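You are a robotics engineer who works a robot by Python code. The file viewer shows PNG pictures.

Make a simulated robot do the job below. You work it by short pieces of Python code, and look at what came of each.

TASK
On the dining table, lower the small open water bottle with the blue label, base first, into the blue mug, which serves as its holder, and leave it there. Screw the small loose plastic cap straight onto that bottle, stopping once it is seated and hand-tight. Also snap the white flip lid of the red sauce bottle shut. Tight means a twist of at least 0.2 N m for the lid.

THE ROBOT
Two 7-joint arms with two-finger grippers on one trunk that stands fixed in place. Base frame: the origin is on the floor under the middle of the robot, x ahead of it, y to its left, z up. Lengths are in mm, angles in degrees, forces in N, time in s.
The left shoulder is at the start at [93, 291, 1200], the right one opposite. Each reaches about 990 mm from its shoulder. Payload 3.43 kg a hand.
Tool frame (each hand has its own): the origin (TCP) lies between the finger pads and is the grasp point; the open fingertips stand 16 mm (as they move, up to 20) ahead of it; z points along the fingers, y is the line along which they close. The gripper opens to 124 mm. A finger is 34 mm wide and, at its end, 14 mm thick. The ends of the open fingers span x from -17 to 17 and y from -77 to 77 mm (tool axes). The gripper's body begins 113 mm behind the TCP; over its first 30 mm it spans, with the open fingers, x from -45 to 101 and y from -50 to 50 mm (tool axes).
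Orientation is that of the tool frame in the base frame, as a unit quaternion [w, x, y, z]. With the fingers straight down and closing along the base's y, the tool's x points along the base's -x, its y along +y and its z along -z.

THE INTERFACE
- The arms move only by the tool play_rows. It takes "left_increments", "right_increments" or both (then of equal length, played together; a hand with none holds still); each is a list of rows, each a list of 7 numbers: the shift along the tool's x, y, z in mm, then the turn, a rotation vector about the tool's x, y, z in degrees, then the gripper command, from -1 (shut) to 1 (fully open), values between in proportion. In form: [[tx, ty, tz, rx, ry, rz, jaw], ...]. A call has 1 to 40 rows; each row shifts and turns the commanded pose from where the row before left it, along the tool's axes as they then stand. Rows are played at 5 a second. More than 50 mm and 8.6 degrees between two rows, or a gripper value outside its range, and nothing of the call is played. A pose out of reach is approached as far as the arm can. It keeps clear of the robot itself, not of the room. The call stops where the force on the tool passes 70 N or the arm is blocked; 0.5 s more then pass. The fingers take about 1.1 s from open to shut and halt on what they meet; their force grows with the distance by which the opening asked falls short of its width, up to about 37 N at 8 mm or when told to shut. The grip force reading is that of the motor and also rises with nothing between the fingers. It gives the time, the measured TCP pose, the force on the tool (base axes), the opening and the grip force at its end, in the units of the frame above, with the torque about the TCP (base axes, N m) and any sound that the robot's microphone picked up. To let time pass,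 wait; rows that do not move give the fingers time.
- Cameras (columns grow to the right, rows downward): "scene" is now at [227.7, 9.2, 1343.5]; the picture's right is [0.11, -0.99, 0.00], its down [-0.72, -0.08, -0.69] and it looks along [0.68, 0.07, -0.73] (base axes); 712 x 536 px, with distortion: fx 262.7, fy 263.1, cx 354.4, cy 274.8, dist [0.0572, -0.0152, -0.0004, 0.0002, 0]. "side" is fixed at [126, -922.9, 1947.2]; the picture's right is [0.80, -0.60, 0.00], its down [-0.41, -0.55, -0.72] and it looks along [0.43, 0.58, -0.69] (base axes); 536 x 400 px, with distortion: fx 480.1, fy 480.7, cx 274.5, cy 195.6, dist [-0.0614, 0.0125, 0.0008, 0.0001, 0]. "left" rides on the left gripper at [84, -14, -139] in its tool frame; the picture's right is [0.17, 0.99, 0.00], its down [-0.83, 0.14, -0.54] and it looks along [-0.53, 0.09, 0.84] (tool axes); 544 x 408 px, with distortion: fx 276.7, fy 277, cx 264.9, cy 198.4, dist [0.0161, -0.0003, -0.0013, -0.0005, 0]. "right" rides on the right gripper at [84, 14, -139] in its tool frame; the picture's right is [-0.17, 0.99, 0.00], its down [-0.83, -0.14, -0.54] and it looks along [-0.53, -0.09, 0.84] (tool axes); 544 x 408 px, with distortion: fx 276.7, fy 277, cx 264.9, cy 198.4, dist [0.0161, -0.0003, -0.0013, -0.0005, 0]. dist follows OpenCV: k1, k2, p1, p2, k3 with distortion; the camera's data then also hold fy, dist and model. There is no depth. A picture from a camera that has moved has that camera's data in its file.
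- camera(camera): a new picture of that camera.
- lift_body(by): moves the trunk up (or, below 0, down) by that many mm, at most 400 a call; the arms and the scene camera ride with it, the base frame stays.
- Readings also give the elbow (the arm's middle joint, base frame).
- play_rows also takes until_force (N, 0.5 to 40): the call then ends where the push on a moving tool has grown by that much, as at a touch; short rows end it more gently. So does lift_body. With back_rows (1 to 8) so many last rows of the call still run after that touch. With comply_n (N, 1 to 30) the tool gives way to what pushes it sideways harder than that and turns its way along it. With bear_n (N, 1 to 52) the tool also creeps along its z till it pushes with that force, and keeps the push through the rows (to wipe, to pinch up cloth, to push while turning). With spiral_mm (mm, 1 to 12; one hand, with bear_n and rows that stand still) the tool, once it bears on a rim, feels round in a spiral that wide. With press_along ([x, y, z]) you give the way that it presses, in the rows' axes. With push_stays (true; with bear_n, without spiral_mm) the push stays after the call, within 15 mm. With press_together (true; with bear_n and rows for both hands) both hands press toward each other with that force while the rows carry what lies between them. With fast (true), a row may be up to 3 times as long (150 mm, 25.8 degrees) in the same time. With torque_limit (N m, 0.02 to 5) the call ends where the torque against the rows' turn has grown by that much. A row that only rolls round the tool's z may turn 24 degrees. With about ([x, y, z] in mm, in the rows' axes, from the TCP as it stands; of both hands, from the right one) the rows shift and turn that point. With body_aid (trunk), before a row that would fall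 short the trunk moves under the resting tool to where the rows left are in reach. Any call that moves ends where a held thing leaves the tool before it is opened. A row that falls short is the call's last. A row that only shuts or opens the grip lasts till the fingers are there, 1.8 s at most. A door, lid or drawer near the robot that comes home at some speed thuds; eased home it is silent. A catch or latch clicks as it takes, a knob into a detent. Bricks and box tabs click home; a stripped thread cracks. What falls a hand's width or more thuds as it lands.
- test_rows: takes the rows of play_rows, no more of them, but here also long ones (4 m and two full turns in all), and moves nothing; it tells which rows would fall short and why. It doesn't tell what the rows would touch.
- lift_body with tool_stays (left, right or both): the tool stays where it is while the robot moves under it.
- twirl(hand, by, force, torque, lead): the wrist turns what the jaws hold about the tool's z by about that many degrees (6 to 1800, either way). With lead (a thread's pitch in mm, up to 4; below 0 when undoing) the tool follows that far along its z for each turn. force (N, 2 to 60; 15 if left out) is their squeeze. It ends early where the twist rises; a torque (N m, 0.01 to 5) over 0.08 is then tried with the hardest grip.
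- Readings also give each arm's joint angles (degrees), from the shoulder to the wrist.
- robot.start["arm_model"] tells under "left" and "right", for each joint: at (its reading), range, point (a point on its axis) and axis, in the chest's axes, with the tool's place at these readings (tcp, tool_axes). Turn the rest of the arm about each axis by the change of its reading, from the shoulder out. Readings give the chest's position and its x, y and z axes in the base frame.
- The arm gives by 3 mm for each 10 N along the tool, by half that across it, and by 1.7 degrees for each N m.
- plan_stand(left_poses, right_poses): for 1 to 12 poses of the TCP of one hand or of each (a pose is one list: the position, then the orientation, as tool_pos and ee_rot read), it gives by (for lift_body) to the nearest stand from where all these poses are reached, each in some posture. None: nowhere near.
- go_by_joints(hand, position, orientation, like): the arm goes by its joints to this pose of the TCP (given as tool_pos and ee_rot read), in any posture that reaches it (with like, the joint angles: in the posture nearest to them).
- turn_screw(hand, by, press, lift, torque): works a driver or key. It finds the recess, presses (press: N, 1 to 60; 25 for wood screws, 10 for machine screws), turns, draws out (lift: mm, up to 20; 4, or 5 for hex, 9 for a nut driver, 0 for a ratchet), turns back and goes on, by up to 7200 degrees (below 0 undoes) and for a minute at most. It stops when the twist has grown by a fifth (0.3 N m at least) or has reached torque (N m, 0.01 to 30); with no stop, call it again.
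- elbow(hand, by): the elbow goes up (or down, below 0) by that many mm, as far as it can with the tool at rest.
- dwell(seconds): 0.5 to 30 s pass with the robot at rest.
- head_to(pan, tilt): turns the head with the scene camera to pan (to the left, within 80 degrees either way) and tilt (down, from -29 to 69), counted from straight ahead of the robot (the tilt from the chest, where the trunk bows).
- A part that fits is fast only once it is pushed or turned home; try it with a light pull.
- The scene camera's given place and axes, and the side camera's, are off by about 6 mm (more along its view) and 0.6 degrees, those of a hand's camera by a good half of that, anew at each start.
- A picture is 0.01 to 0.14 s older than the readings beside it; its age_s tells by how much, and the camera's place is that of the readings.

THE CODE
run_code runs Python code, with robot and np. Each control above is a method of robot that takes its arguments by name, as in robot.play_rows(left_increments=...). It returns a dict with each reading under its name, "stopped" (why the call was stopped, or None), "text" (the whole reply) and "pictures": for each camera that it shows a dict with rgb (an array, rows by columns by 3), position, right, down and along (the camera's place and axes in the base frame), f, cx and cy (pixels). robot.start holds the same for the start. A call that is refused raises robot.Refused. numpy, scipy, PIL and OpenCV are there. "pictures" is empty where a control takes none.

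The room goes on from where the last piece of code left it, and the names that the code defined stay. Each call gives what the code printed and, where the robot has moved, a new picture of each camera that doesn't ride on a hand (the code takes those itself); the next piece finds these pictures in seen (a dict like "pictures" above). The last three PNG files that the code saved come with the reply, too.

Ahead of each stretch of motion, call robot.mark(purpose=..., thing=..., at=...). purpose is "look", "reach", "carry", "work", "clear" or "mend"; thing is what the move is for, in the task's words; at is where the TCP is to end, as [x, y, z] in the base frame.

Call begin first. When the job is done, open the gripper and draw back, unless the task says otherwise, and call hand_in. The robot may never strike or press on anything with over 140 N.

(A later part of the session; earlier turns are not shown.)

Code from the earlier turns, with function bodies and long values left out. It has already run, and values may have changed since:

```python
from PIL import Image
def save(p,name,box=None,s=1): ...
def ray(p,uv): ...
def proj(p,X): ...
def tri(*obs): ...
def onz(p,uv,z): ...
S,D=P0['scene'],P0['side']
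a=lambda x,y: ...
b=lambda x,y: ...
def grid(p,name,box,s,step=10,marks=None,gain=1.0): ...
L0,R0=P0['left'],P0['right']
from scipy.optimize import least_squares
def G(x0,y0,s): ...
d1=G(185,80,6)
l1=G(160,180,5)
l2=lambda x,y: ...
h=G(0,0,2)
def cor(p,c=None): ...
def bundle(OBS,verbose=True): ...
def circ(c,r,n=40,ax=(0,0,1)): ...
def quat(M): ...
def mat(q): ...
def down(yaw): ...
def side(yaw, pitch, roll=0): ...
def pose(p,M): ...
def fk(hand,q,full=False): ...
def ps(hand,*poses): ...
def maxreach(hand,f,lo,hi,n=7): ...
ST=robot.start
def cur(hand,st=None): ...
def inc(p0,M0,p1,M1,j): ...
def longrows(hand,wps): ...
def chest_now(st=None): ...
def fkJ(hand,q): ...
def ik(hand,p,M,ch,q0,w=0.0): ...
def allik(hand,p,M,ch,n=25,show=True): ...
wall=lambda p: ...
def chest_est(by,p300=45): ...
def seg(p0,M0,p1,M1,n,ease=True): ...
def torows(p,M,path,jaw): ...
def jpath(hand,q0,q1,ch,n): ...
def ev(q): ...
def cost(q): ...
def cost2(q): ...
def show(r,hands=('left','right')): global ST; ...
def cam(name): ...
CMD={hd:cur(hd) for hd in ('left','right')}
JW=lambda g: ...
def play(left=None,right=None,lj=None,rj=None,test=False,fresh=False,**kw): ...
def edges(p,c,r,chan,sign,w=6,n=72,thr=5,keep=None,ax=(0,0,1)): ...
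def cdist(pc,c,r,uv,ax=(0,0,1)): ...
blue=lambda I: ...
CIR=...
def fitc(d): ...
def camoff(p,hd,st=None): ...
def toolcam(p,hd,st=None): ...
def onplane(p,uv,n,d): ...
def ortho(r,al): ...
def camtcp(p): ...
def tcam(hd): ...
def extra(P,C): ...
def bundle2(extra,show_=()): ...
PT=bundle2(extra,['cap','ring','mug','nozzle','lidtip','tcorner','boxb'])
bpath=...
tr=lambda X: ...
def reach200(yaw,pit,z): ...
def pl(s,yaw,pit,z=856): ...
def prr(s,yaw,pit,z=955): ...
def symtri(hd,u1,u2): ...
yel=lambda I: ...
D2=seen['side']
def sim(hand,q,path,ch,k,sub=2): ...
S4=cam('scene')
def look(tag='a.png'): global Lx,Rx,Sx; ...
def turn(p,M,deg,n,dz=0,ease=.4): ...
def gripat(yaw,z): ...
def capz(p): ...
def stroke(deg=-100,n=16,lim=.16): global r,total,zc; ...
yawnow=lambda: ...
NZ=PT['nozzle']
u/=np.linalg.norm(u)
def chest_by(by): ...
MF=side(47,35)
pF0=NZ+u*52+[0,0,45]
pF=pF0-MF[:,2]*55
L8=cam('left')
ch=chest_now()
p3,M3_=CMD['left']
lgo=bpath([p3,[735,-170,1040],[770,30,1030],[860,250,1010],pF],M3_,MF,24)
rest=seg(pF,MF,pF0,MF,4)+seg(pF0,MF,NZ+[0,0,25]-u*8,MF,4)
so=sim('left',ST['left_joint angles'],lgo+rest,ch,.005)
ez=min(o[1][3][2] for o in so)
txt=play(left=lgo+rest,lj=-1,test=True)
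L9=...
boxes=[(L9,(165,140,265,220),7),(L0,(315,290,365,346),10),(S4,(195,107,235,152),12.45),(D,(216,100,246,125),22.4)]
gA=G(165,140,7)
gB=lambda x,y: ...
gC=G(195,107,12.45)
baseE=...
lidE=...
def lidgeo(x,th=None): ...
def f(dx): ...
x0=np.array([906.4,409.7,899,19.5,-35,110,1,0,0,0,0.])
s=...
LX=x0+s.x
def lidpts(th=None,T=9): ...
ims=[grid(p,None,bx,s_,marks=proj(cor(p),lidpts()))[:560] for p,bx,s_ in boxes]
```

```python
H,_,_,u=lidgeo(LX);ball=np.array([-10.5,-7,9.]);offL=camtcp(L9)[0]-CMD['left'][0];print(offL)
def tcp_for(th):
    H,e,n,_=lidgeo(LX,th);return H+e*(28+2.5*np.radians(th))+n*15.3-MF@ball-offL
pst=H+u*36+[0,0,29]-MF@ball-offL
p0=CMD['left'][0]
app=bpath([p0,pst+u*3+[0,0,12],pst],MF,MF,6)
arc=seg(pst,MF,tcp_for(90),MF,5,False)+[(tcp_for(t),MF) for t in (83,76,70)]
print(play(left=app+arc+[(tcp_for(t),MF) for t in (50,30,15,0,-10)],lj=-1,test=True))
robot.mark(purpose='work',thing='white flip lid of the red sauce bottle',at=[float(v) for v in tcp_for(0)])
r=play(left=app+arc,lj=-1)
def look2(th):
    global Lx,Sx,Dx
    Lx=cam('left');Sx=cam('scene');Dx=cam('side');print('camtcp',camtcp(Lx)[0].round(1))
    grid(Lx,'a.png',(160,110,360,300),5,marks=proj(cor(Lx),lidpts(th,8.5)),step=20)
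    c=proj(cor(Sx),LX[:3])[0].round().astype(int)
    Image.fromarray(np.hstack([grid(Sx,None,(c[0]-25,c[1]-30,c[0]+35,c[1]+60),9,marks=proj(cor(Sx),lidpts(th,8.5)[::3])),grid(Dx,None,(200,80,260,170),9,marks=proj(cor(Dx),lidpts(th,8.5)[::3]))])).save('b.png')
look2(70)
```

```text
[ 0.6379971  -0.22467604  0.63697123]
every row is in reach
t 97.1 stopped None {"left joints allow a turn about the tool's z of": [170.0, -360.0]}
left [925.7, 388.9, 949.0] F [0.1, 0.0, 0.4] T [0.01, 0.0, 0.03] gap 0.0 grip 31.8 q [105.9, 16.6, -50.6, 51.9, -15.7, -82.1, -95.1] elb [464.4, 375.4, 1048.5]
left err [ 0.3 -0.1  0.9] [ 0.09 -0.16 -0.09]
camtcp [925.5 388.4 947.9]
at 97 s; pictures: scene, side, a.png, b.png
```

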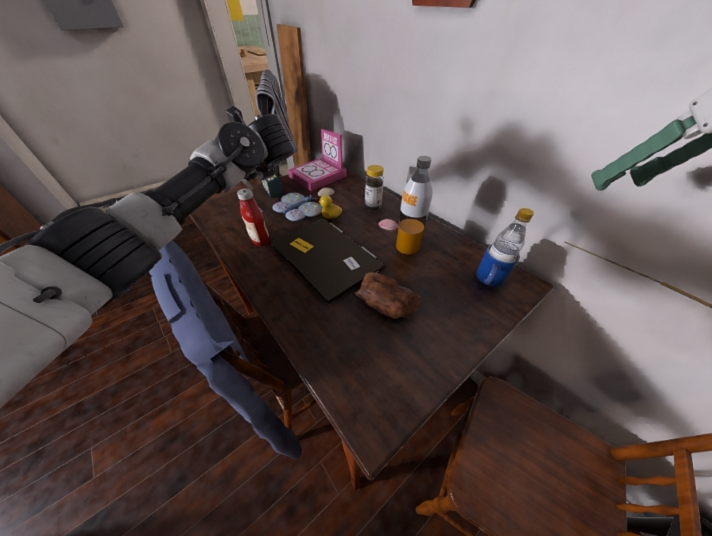

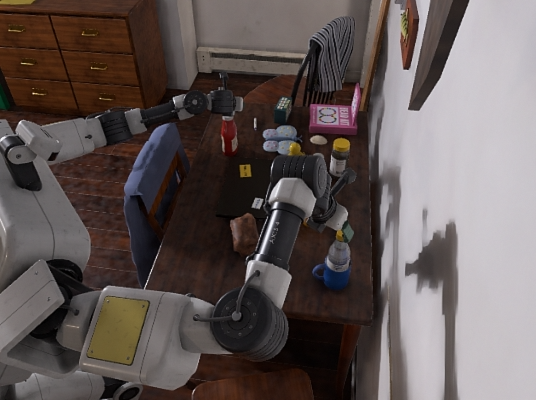

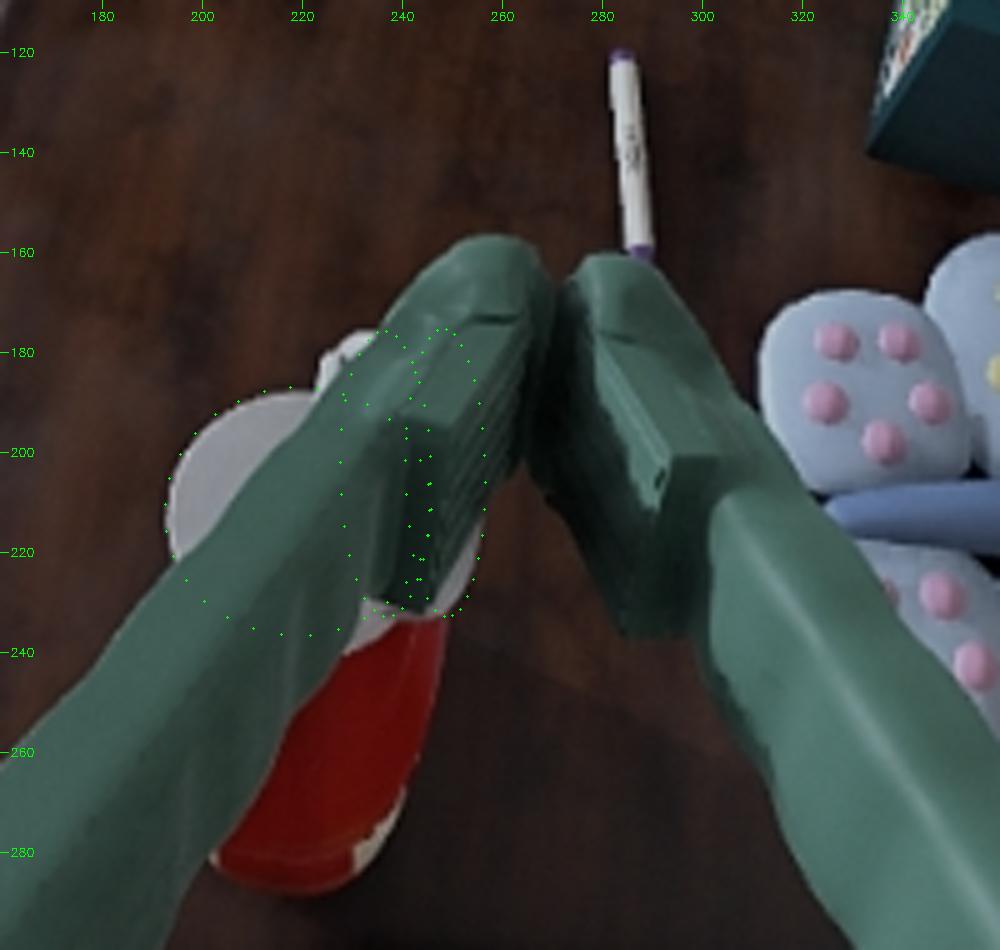

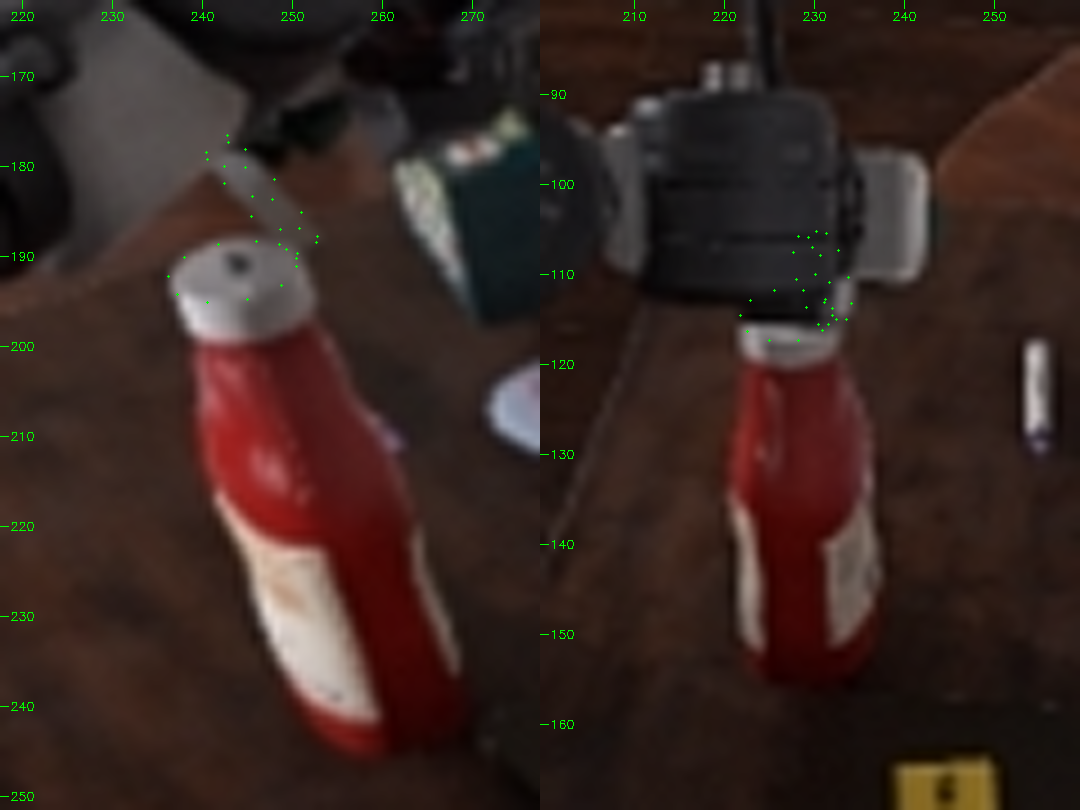

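```python
arc=[(tcp_for(t),MF) for t in (62,54,46,38,30,23,17,12,8)]
pz=tcp_for(8);pe=tcp_for(3)
press=[(np.array([pe[0],pe[1],z]),MF) for z in np.arange(pz[2]-1.5,tcp_for(0)[2]-7.1,-1.0)]
r=play(left=arc+press,lj=-1,until_force=20);print(r['text']);print(tcp_for(0))
look2(0)
```

```text
t 101.2 stopped None {"left joints allow a turn about the tool's z of": [180.0, -360.0], 'heard': 'click'}
left [901.4, 409.1, 930.9] F [1.3, 1.0, 12.1] T [0.03, -0.06, 0.01] gap 0.0 grip 30.5 q [101.3, 21.3, -49.3, 60.3, -16.7, -83.9, -93.4] elb [445.3, 408.8, 1022.3]
left err [-0.8 -0.5  8.6] [ 0.11 -0.71 -0.19]
clock: 101.2
left_tool_pos: [901.4, 409.1, 930.9]
left_ee_rot: [-0.182, 0.811, 0.353, 0.429]
left_force: [1.3, 1.0, 12.1]
left_ft_torque: [0.03, -0.06, 0.01]
left_finger_gap: 0.0
left_grasp_force: 30.5
left_joint angles: [101.3, 21.3, -49.3, 60.3, -16.7, -83.9, -93.4]
left_elbow: [445.3, 408.8, 1022.3]
right_tool_pos: [715.2, -385.1, 1085.8]
right_ee_rot: [-0.036, 0.956, 0.133, 0.258]
right_force: [-0.4, 0.8, 0.0]
right_ft_torque: [0.0, -0.02, -0.02]
right_finger_gap: 55.0
right_grasp_force: 0.1
right_joint angles: [148.5, 51.1, -87.0, 89.2, -83.5, 2.3, -66.0]
right_elbow: [345.4, -570.1, 1261.4]
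left joints allow a turn about the tool's z of: [180.0, -360.0]
trunk travel left (down, up): [-304.0, 286.0]
chest position: [83.5, 0.2, 1164.4]
chest axes: [[0.8155, 0.0002, -0.5787], [0.0, 1.0, 0.0004], [0.5787, -0.0003, 0.8155]]
head pan, tilt: [6.2, 46.6]
heard: click
[901.65509356 410.10092068 928.97165406]
camtcp [902.6 409.3 929.8]
at 101 s; pictures: scene, side, a.png, b.png
```

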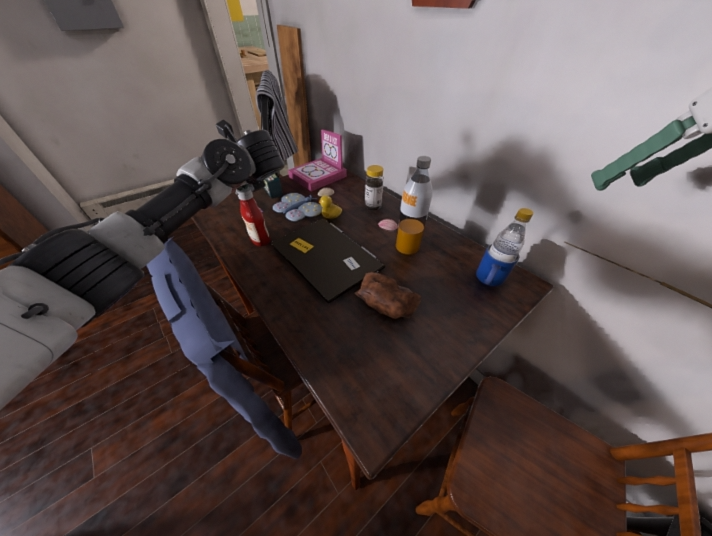

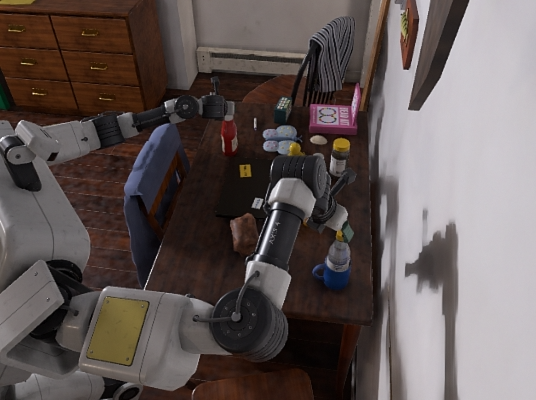

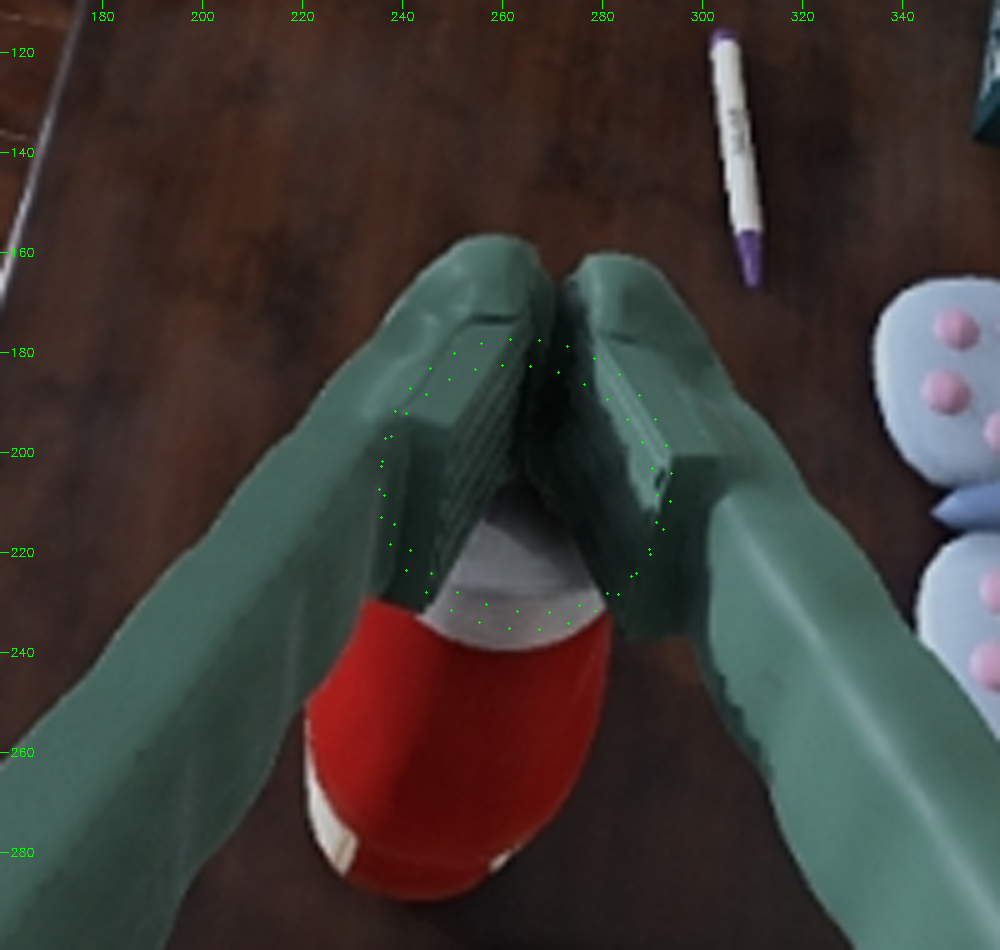

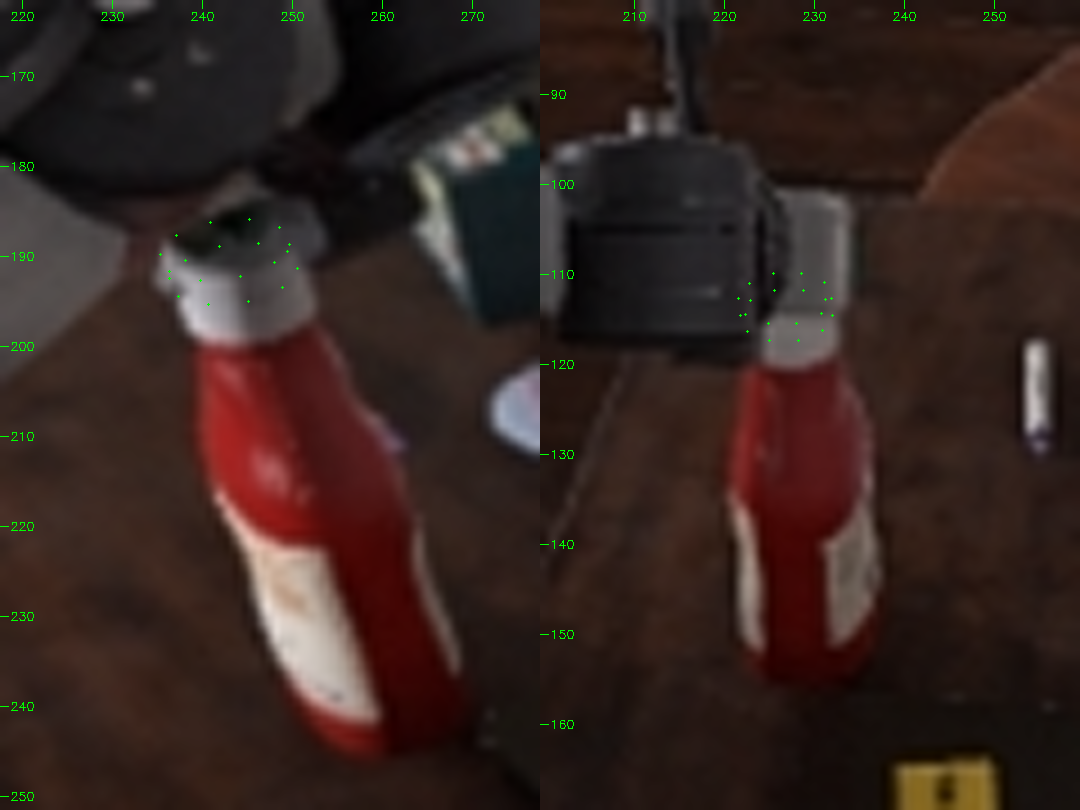

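```python
p0=CMD['left'][0];pend=np.array([868,368,1030.])
path=bpath([p0,p0+[0,0,35],p0+[-5,-5,75],pend],MF,side(40,30),11)
print('elbow',min(o[1][3][2] for o in sim('left',ST['left_joint angles'],path,chest_now(),.005)))
robot.mark(purpose='clear',thing='white flip lid of the red sauce bottle',at=[float(v) for v in pend])
r=play(left=path,lj=np.r_[[-1]*4,np.linspace(-.7,1,7)])
Lx=cam('left');Sx=cam('scene');Dx=cam('side');Rx=cam('right')
c=proj(cor(Lx),LX[:3])[0].round().astype(int);c2=proj(cor(Sx),LX[:3])[0].round().astype(int)
Image.fromarray(np.hstack([grid(Lx,None,(c[0]-40,c[1]-35,c[0]+40,c[1]+55),8),grid(Sx,None,(c2[0]-25,c2[1]-25,c2[0]+30,c2[1]+35),12,gain=1.3)])).save('a.png')
Image.fromarray(np.hstack([grid(D2,None,(110,70,400,320),2.5,step=40),grid(Dx,None,(110,70,400,320),2.5,step=40)])).save('b.png')
x=CIR['mugrim']['x'];grid(Rx,'c.png',(100,60,400,300),3,marks=proj(cor(Rx),circ(x[:3],x[3])),step=40);
```

```text
elbow 1022.270585140845
t 103.8 stopped None {"left joints allow a turn about the tool's z of": [130.0, -360.0]}
left [868.2, 367.1, 1030.2] F [-0.3, 0.1, 0.8] T [0.02, 0.0, 0.02] gap 123.8 grip 0.1 q [100.5, 22.9, -41.7, 79.1, -24.1, -94.6, -96.9] elb [440.9, 421.4, 1021.8]
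left err [ 0.2 -0.9  0.2] [-0.02 -0.07  0.1 ]
at 104 s; pictures: scene, side, a.png, b.png, c.png
```

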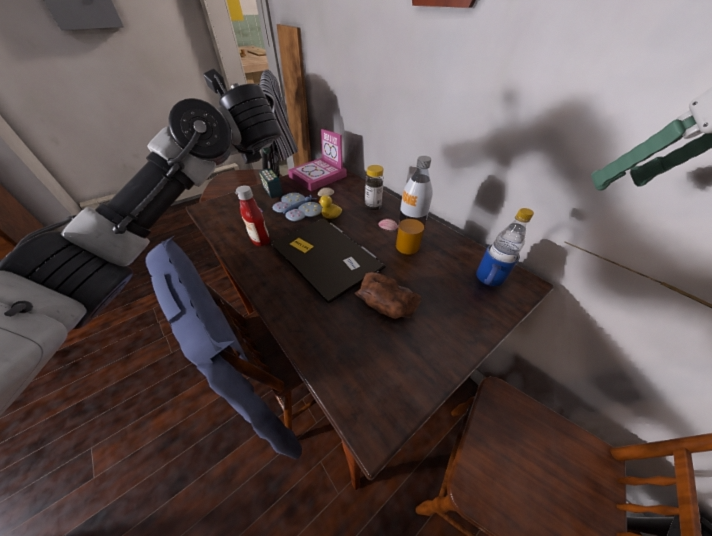

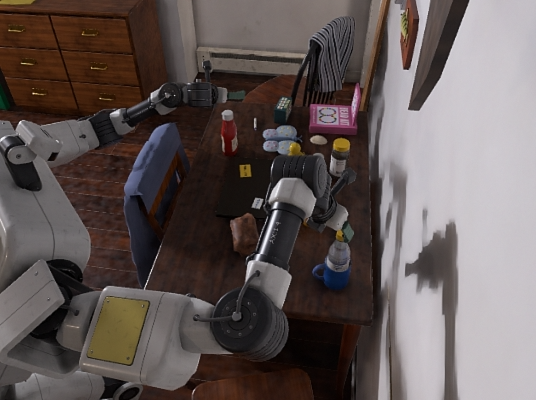

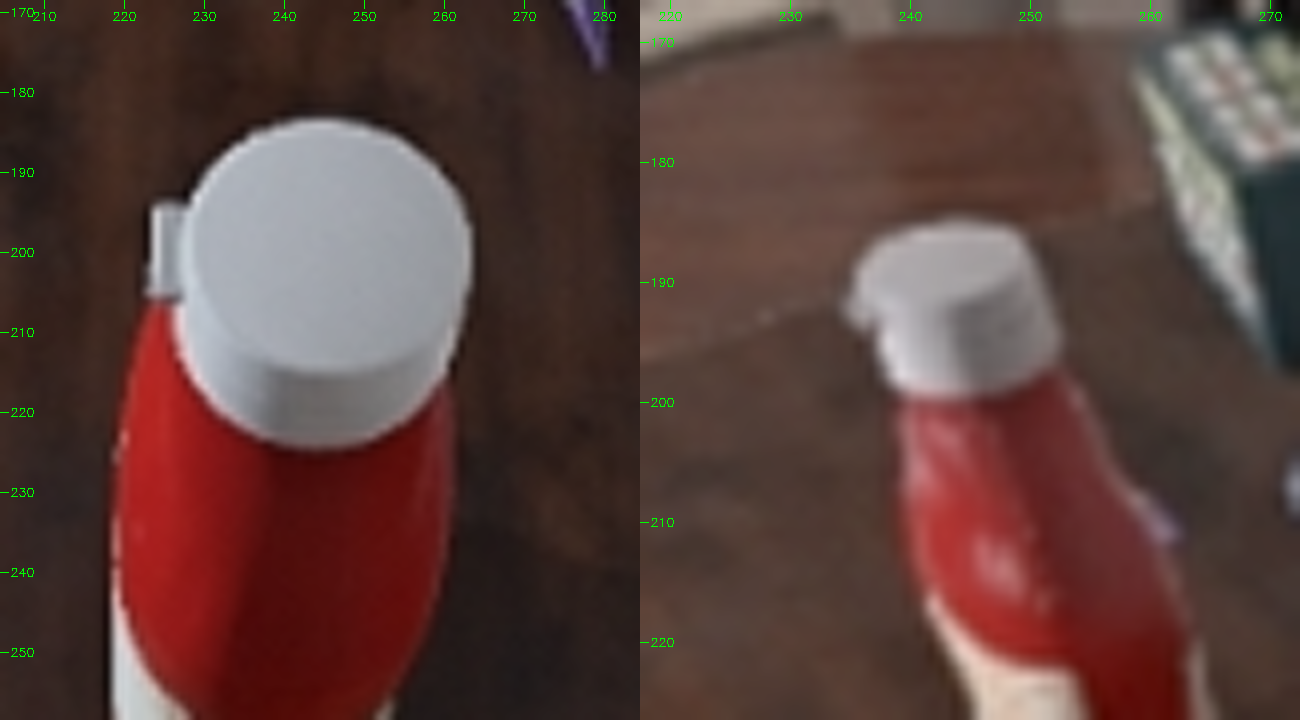

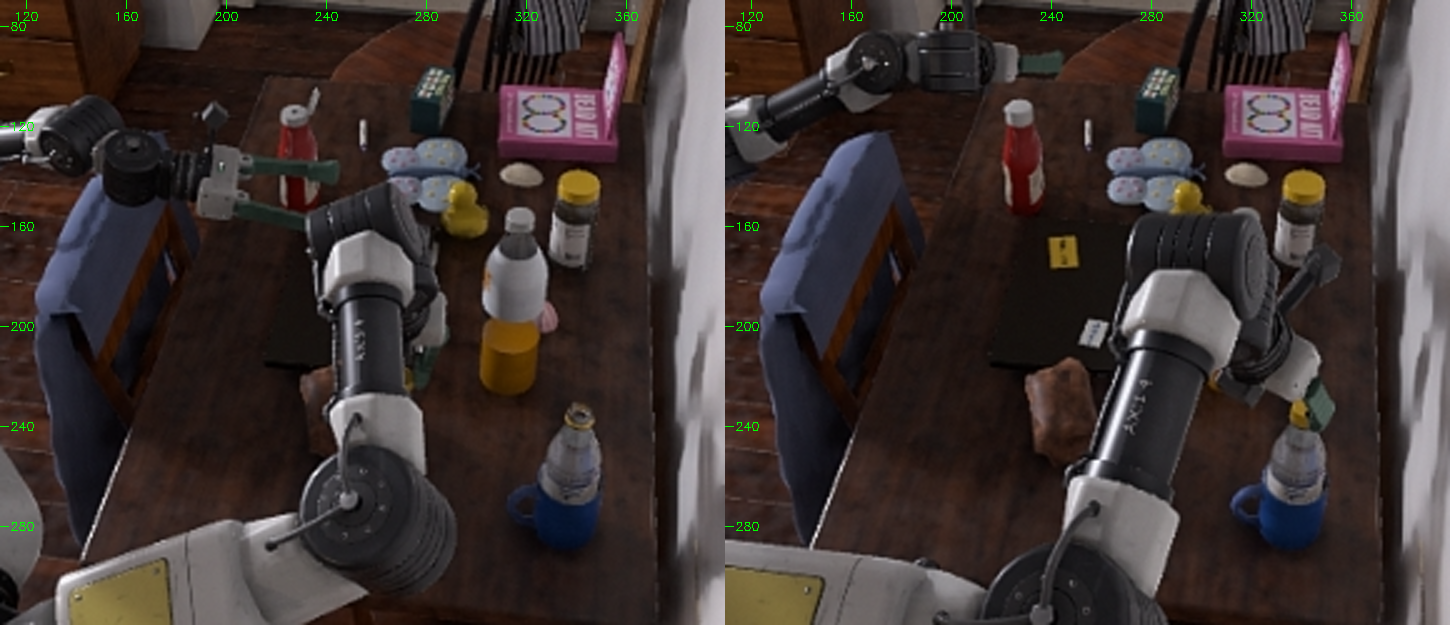

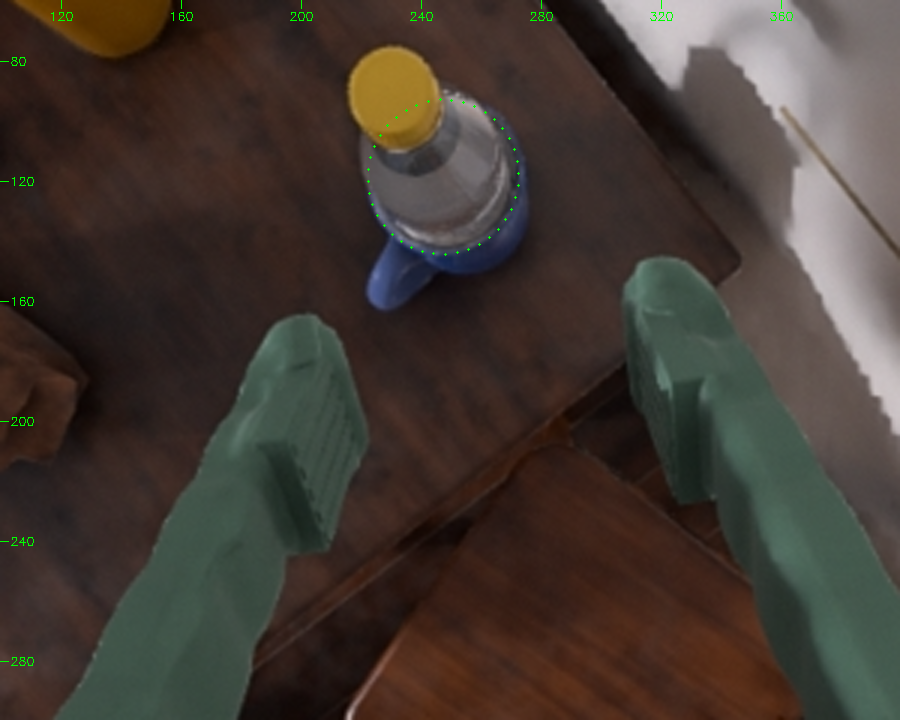

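Request:
hand_in()

```text
Handed in.
```

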